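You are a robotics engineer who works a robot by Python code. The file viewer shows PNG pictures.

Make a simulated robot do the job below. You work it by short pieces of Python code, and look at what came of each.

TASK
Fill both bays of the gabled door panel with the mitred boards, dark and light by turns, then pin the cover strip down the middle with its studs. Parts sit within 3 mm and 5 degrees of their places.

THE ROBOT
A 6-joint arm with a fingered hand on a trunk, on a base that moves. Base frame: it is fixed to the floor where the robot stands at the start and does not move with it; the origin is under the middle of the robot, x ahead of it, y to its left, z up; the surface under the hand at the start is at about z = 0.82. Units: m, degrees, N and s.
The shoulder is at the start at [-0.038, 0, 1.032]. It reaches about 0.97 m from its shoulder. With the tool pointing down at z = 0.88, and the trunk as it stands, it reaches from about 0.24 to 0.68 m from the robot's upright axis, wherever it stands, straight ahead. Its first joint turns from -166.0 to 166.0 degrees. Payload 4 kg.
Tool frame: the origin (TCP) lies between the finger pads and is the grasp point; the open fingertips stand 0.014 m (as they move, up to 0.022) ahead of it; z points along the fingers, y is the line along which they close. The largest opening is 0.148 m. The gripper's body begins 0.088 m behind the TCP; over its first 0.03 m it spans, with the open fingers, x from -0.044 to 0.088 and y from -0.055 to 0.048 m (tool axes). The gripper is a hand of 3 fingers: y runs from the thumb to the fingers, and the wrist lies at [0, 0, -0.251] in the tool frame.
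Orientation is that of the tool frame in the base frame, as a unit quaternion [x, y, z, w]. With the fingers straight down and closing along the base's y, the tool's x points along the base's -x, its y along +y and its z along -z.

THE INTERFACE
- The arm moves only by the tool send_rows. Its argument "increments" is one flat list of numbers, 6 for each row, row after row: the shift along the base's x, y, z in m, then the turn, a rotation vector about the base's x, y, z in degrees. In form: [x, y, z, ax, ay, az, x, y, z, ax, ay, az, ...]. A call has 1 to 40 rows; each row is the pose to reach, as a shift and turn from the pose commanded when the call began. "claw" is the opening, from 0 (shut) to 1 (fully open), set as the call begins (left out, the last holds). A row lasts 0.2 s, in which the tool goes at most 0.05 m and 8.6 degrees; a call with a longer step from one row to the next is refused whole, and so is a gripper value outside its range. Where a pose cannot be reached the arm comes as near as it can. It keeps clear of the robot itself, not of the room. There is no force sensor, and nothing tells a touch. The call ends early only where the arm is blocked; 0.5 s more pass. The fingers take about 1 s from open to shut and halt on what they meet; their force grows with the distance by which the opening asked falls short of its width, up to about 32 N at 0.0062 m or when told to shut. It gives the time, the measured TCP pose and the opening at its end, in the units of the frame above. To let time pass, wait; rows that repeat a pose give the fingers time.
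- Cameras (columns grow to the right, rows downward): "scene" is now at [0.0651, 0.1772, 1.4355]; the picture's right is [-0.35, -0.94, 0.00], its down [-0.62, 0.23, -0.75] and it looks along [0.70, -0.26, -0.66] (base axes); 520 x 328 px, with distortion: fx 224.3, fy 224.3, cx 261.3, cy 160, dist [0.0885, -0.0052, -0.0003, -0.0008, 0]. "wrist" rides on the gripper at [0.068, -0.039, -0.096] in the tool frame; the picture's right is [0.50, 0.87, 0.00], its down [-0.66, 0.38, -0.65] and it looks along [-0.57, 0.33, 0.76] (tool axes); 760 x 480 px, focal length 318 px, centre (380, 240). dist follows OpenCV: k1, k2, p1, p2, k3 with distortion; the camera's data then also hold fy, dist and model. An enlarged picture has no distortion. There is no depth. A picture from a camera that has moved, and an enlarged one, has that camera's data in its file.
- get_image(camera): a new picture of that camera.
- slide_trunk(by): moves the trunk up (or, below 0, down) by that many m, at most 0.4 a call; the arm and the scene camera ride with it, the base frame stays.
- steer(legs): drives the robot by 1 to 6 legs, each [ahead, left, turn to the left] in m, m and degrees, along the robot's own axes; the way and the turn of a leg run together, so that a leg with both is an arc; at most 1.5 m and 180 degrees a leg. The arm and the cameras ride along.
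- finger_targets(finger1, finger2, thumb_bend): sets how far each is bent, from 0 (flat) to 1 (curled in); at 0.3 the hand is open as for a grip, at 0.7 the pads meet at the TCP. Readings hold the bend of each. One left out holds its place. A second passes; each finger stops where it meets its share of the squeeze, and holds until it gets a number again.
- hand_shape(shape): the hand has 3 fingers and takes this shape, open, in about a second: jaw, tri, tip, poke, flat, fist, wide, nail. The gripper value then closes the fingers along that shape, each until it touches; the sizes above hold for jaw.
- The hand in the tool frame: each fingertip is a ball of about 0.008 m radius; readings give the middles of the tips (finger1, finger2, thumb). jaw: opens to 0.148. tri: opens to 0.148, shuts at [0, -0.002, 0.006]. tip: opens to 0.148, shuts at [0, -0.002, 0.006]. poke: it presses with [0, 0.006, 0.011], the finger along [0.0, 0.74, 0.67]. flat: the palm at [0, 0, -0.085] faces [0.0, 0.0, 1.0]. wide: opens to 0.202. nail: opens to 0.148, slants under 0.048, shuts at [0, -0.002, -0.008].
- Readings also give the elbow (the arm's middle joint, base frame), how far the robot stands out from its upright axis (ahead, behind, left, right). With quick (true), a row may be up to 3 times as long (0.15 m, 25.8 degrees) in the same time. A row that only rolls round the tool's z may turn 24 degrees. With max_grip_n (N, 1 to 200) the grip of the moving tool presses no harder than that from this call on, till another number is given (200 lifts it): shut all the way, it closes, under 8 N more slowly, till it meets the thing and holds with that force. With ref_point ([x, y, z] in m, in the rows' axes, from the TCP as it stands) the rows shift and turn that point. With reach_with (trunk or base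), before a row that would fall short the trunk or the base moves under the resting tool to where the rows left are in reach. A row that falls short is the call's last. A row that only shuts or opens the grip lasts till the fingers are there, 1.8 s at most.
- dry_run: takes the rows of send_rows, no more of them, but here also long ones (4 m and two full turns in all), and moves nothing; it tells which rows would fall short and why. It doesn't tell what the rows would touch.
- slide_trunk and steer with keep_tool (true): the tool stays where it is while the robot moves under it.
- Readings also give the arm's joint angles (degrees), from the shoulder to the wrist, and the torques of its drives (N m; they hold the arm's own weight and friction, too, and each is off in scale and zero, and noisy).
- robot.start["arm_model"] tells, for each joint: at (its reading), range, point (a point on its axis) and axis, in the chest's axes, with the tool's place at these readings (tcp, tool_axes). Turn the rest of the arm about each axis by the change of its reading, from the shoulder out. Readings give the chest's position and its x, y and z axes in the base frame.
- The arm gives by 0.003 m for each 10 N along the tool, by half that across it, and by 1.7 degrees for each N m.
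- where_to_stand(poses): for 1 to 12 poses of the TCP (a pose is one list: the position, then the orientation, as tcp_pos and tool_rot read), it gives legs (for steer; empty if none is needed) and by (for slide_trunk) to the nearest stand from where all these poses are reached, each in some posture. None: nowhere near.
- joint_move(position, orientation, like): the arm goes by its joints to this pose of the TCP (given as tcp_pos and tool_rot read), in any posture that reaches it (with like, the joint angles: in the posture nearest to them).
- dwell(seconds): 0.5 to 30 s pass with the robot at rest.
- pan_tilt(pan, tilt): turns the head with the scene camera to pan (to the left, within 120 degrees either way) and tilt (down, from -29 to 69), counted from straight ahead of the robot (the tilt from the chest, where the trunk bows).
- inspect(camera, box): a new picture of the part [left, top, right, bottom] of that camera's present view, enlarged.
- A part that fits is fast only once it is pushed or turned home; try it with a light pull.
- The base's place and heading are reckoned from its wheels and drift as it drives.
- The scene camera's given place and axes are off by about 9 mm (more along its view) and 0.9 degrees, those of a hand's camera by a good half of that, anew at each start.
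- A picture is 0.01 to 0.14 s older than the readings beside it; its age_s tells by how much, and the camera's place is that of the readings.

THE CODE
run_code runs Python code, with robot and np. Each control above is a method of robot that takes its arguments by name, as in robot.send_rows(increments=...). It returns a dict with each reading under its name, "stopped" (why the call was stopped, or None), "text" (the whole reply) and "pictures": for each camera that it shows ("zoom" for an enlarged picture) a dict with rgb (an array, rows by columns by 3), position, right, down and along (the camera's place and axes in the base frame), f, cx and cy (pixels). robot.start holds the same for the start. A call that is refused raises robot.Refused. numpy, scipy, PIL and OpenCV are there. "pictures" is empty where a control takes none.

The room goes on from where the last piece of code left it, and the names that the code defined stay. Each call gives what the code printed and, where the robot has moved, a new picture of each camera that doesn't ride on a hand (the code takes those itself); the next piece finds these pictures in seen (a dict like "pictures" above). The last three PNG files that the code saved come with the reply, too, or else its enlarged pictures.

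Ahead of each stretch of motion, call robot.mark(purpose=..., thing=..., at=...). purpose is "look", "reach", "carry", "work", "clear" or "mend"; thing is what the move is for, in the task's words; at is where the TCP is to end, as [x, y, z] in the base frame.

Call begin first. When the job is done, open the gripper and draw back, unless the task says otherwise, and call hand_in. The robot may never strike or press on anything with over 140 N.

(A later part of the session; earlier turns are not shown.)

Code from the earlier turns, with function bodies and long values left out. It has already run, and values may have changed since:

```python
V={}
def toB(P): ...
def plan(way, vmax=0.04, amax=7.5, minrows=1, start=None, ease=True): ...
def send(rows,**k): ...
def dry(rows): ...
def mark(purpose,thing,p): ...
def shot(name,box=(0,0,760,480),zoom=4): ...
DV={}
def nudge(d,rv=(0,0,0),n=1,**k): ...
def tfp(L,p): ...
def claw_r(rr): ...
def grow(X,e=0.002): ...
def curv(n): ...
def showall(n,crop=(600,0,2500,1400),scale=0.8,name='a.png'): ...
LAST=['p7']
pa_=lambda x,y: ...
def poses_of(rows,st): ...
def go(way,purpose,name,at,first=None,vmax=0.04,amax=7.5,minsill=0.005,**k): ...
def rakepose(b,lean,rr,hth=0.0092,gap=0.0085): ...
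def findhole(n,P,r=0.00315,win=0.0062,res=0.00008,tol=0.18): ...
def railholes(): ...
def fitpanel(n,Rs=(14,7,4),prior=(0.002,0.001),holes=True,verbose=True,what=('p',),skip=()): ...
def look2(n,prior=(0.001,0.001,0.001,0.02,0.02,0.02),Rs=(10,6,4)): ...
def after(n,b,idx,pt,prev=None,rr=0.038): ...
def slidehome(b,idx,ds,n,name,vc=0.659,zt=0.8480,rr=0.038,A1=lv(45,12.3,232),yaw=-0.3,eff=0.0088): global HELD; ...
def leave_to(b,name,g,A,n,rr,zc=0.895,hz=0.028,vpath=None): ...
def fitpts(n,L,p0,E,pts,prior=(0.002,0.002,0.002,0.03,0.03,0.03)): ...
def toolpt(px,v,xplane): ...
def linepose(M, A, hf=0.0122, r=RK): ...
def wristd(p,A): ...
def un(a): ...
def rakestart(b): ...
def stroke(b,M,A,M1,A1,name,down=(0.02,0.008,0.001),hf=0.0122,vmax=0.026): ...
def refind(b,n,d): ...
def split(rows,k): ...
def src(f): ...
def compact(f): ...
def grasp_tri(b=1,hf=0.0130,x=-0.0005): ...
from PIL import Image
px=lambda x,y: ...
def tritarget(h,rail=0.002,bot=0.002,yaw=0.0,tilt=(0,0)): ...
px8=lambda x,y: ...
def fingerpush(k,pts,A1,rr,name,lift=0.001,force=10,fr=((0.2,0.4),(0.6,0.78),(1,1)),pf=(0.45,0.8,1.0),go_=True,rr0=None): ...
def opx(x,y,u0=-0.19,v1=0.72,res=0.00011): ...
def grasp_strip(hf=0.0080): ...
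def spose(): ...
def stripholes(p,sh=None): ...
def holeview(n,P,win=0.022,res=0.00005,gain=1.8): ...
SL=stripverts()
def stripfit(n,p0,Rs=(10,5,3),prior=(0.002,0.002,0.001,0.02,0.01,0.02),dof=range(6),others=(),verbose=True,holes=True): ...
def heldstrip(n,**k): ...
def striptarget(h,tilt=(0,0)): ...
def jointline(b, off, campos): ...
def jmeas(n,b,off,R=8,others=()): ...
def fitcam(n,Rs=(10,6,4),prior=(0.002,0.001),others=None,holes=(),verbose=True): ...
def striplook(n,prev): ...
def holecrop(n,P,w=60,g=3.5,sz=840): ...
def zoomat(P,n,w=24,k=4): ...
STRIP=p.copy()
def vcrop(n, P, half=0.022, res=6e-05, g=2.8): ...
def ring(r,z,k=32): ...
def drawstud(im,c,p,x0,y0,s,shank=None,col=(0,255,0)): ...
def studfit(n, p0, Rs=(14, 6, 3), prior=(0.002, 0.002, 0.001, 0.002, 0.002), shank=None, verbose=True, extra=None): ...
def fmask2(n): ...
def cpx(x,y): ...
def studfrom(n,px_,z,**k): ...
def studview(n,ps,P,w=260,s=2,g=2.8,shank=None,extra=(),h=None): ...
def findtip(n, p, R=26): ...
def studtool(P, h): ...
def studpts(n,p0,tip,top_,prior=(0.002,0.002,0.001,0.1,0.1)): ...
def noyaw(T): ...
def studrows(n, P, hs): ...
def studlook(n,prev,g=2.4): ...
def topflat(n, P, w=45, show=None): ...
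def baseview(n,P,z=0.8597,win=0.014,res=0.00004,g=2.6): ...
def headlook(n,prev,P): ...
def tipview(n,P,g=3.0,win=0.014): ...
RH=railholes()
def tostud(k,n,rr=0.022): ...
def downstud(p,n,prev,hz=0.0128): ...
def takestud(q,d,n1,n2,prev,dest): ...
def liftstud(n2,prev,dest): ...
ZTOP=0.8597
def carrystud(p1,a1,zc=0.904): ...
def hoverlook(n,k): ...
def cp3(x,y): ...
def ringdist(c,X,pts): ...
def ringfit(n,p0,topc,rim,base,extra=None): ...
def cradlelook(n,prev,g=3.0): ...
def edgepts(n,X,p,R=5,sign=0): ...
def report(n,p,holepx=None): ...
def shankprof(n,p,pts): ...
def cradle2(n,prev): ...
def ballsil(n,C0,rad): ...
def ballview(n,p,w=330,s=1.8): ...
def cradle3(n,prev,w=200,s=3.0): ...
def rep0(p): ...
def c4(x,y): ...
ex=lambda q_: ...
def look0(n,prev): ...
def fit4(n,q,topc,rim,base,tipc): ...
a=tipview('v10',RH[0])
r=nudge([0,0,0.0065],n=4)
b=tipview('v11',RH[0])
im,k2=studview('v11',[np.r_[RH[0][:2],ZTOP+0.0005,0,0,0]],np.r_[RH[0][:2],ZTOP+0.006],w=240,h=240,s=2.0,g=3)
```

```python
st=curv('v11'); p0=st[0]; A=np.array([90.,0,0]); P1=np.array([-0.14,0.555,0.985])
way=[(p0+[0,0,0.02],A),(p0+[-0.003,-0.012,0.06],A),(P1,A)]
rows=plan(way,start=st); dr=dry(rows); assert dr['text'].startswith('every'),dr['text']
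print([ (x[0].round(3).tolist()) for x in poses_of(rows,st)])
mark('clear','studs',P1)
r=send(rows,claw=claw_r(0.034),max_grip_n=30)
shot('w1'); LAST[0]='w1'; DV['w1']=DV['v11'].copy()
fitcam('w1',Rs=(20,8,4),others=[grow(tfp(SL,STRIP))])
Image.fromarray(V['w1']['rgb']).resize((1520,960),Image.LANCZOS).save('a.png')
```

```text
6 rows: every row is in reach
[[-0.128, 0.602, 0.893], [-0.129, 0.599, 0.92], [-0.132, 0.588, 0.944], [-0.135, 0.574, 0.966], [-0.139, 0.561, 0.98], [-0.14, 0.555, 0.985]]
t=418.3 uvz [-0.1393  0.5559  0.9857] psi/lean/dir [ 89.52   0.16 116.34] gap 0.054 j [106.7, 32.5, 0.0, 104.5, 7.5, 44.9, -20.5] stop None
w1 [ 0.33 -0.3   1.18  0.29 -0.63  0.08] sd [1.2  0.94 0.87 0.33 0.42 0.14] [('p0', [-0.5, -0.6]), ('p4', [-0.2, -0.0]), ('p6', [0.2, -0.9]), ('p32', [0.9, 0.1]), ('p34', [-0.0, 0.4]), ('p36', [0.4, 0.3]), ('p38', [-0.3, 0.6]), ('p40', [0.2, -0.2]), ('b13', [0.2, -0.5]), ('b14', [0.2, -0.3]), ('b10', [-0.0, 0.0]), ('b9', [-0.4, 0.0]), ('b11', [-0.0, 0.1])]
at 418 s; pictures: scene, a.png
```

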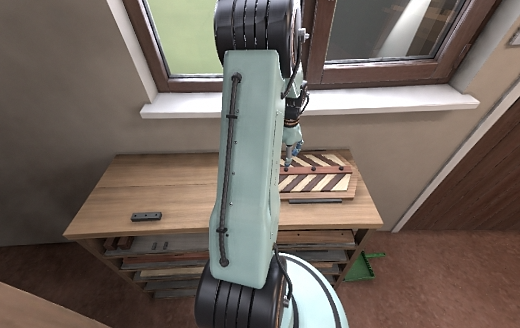

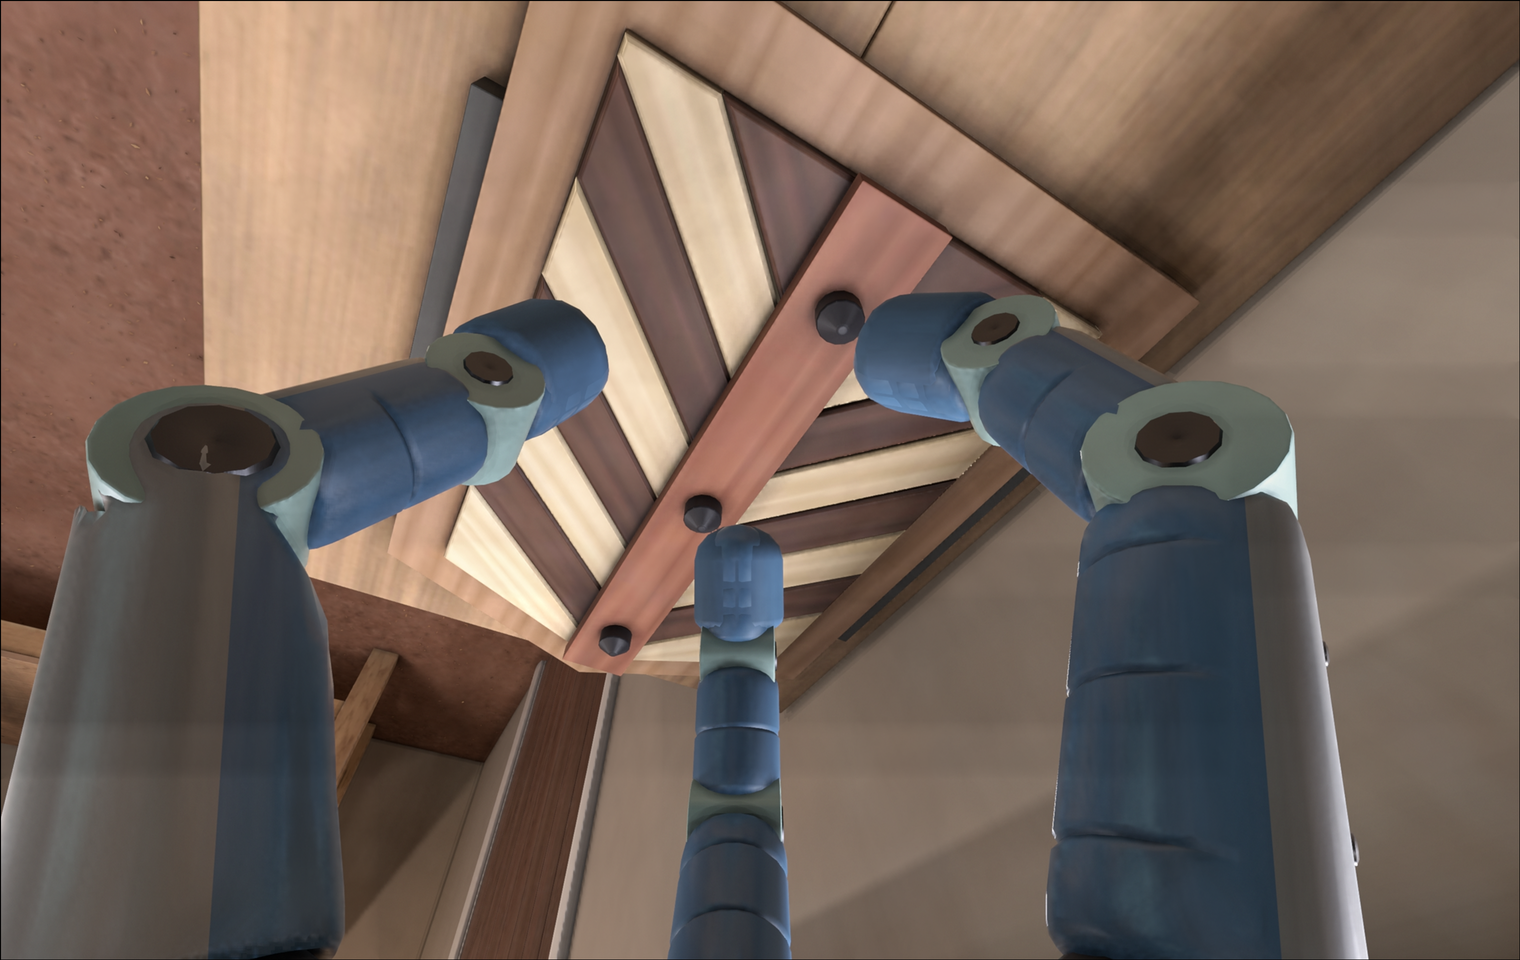

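```python
st=curv('w1'); P2=np.array([-0.27,0.47,1.0])
rows=plan([(P2,A)],start=st); dr=dry(rows); assert dr['text'].startswith('every'),dr['text']
mark('clear','door panel',P2)
r=send(rows,claw=1.0)
for k_ in range(3):
    ps_=studfit('w1',np.r_[RH[k_][:2],ZTOP,0,0,0],Rs=(8,4,3),prior=(0.0003,0.0003,0.003,0.002,0.002),verbose=False); print('stud',k_,((ps_[:3]-np.r_[RH[k_][:2],ZTOP])*1000).round(2))
shot('w2'); LAST[0]='w2'; DV['w2']=DV['w1'].copy()
fitcam('w2',Rs=(20,8,4),others=[grow(tfp(SL,STRIP))])
showall('w2',crop=(600,300,2400,1600),scale=0.9,name='a.png')
Image.fromarray(V['w2']['rgb']).resize((1520,960),Image.LANCZOS).save('b.png')
z_=robot.inspect(camera='scene',box=[255,140,375,215])['pictures']['zoom']; Image.fromarray(z_['rgb']).resize((1300,820),Image.LANCZOS).save('c.png')
```

```text
6 rows: every row is in reach
t=419.9 uvz [-0.2683  0.4706  0.999 ] psi/lean/dir [ 89.99   0.32 206.58] gap 0.1474 j [91.9, 17.8, 0.0, 124.4, 8.5, 38.2, -7.5] stop None
stud 0 [-0.01 -0.17  0.74]
stud 1 [ 0.06 -0.11  0.58]
stud 2 [ 0.07 -0.14  0.47]
w2 [-0.74 -1.46 -2.21 -0.18 -1.21 -0.83] sd [1.12 1.01 0.85 0.41 0.44 0.42] [('p0', [0.6, 0.8]), ('p4', [0.4, 0.4]), ('p6', [0.5, -0.1]), ('p32', [0.0, 0.2]), ('p34', [-0.1, 0.2]), ('p36', [0.4, -0.2]), ('p38', [-0.5, 0.2]), ('p40', [0.1, 0.1]), ('b13', [-0.2, -0.7]), ('b14', [-0.2, -0.6]), ('b10', [-0.2, -0.3]), ('b15', [-0.4, -0.6]), ('b9', [-0.1, 0.1]), ('b11', [-0.2, 0.5])]
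at 420 s; pictures: scene, a.png, b.png, c.png
```

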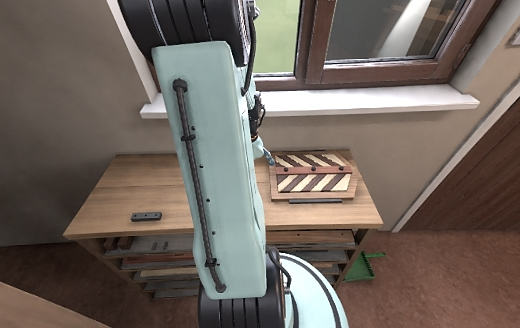

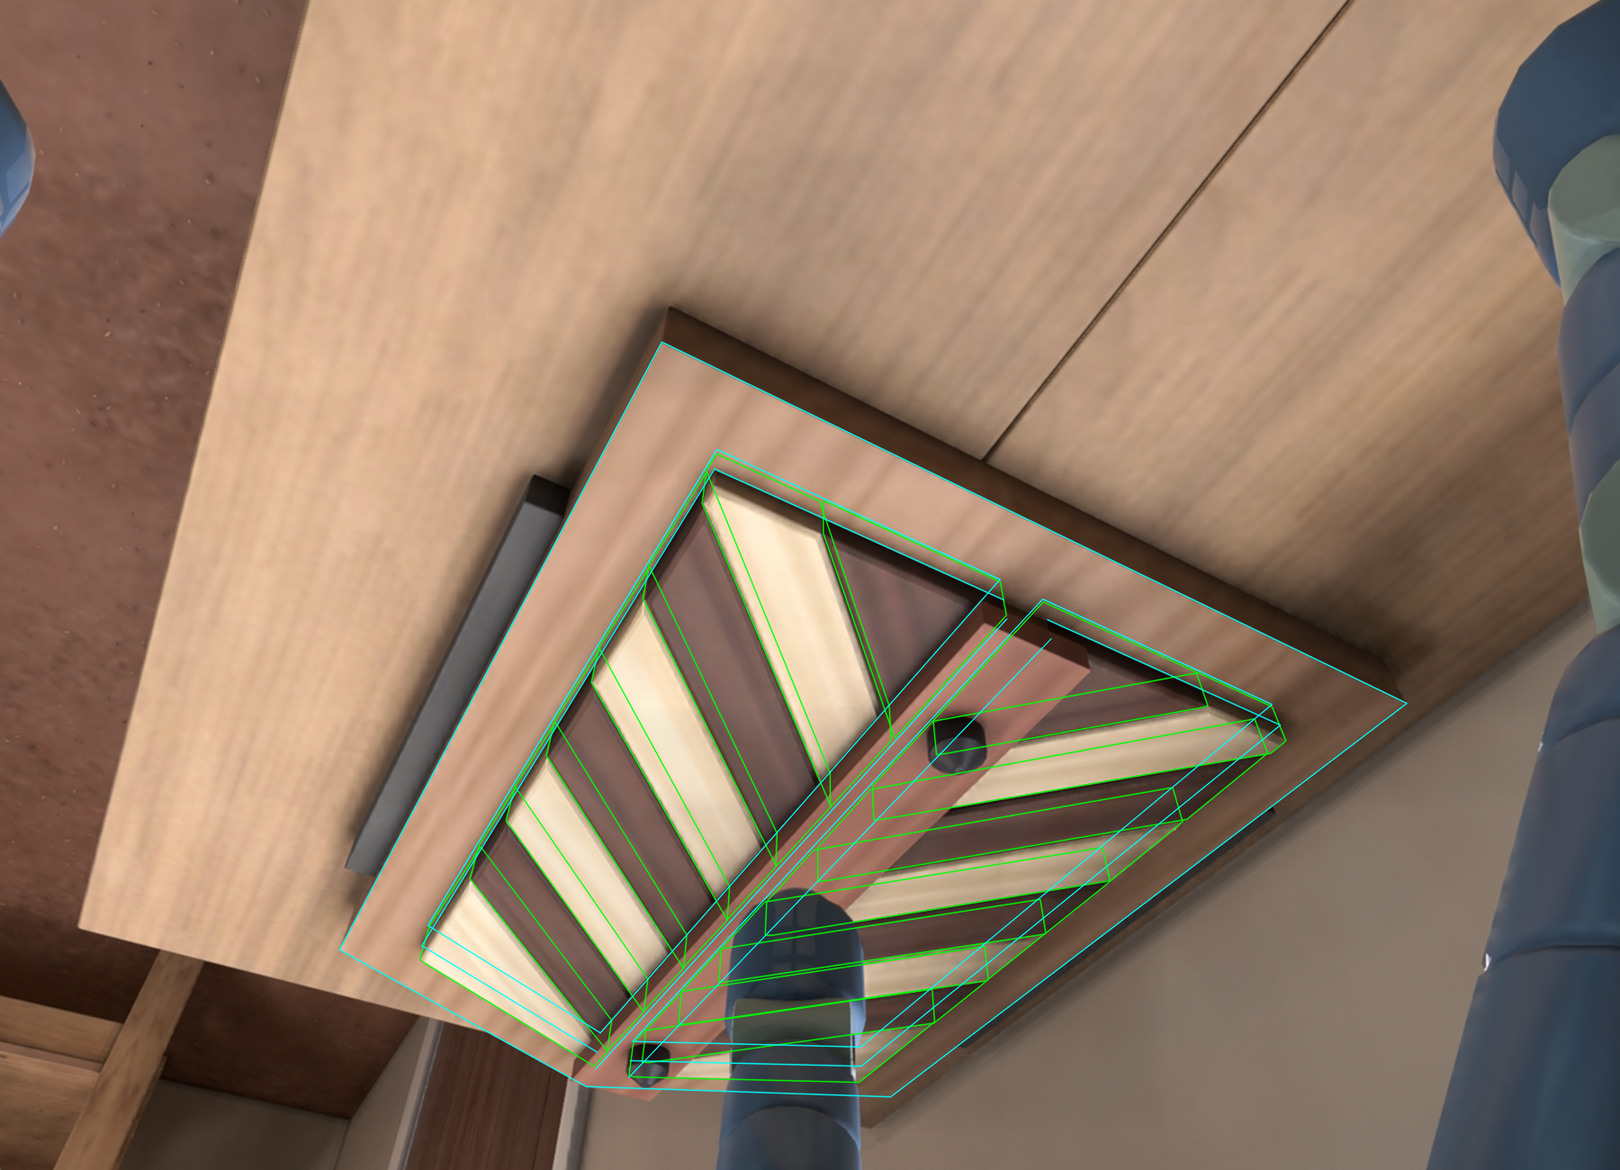

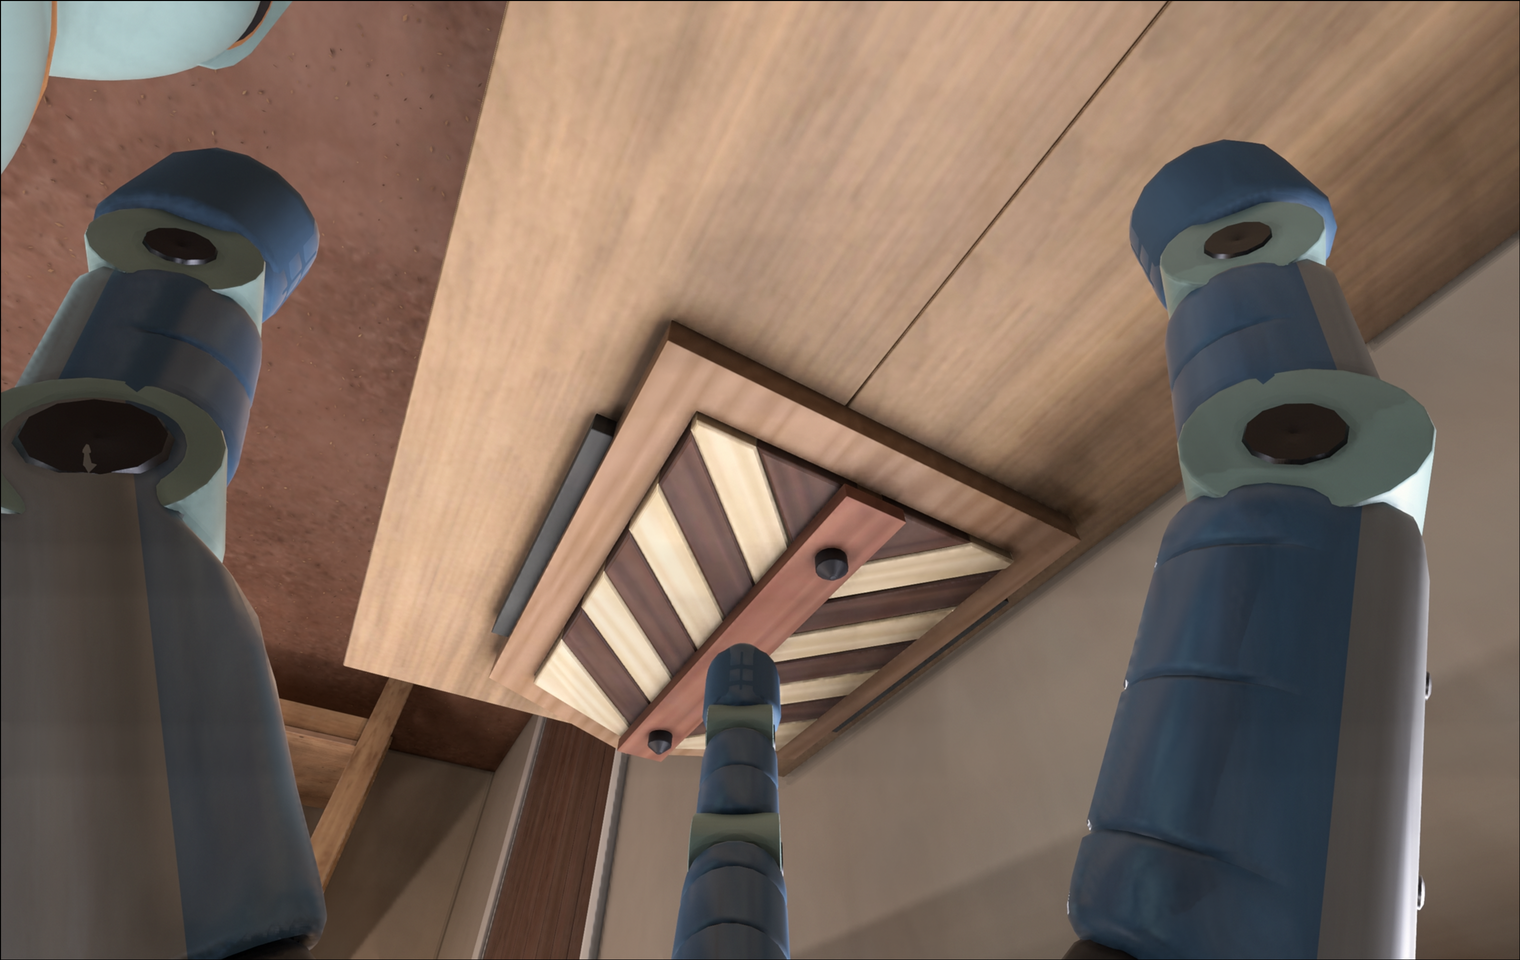

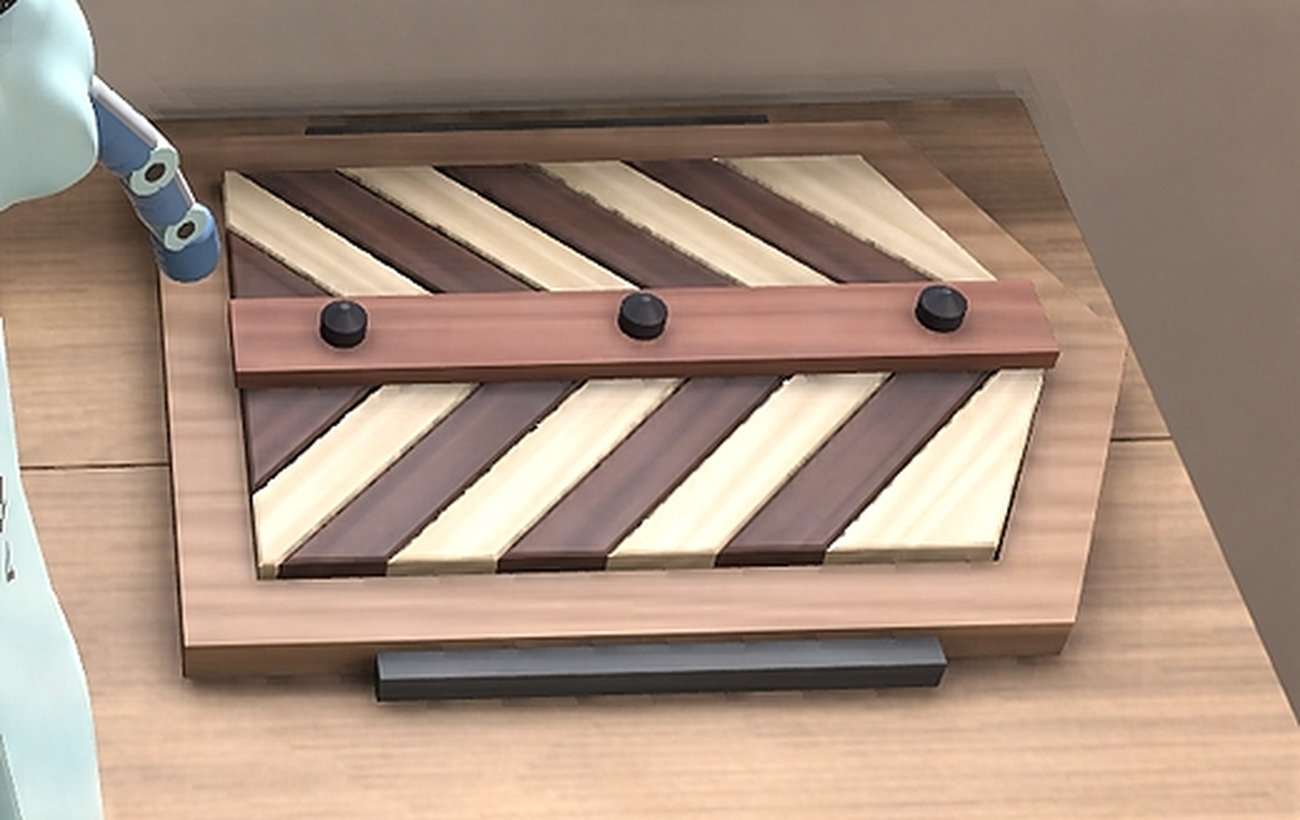

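Request:
hand_in()

```text
Handed in.
```

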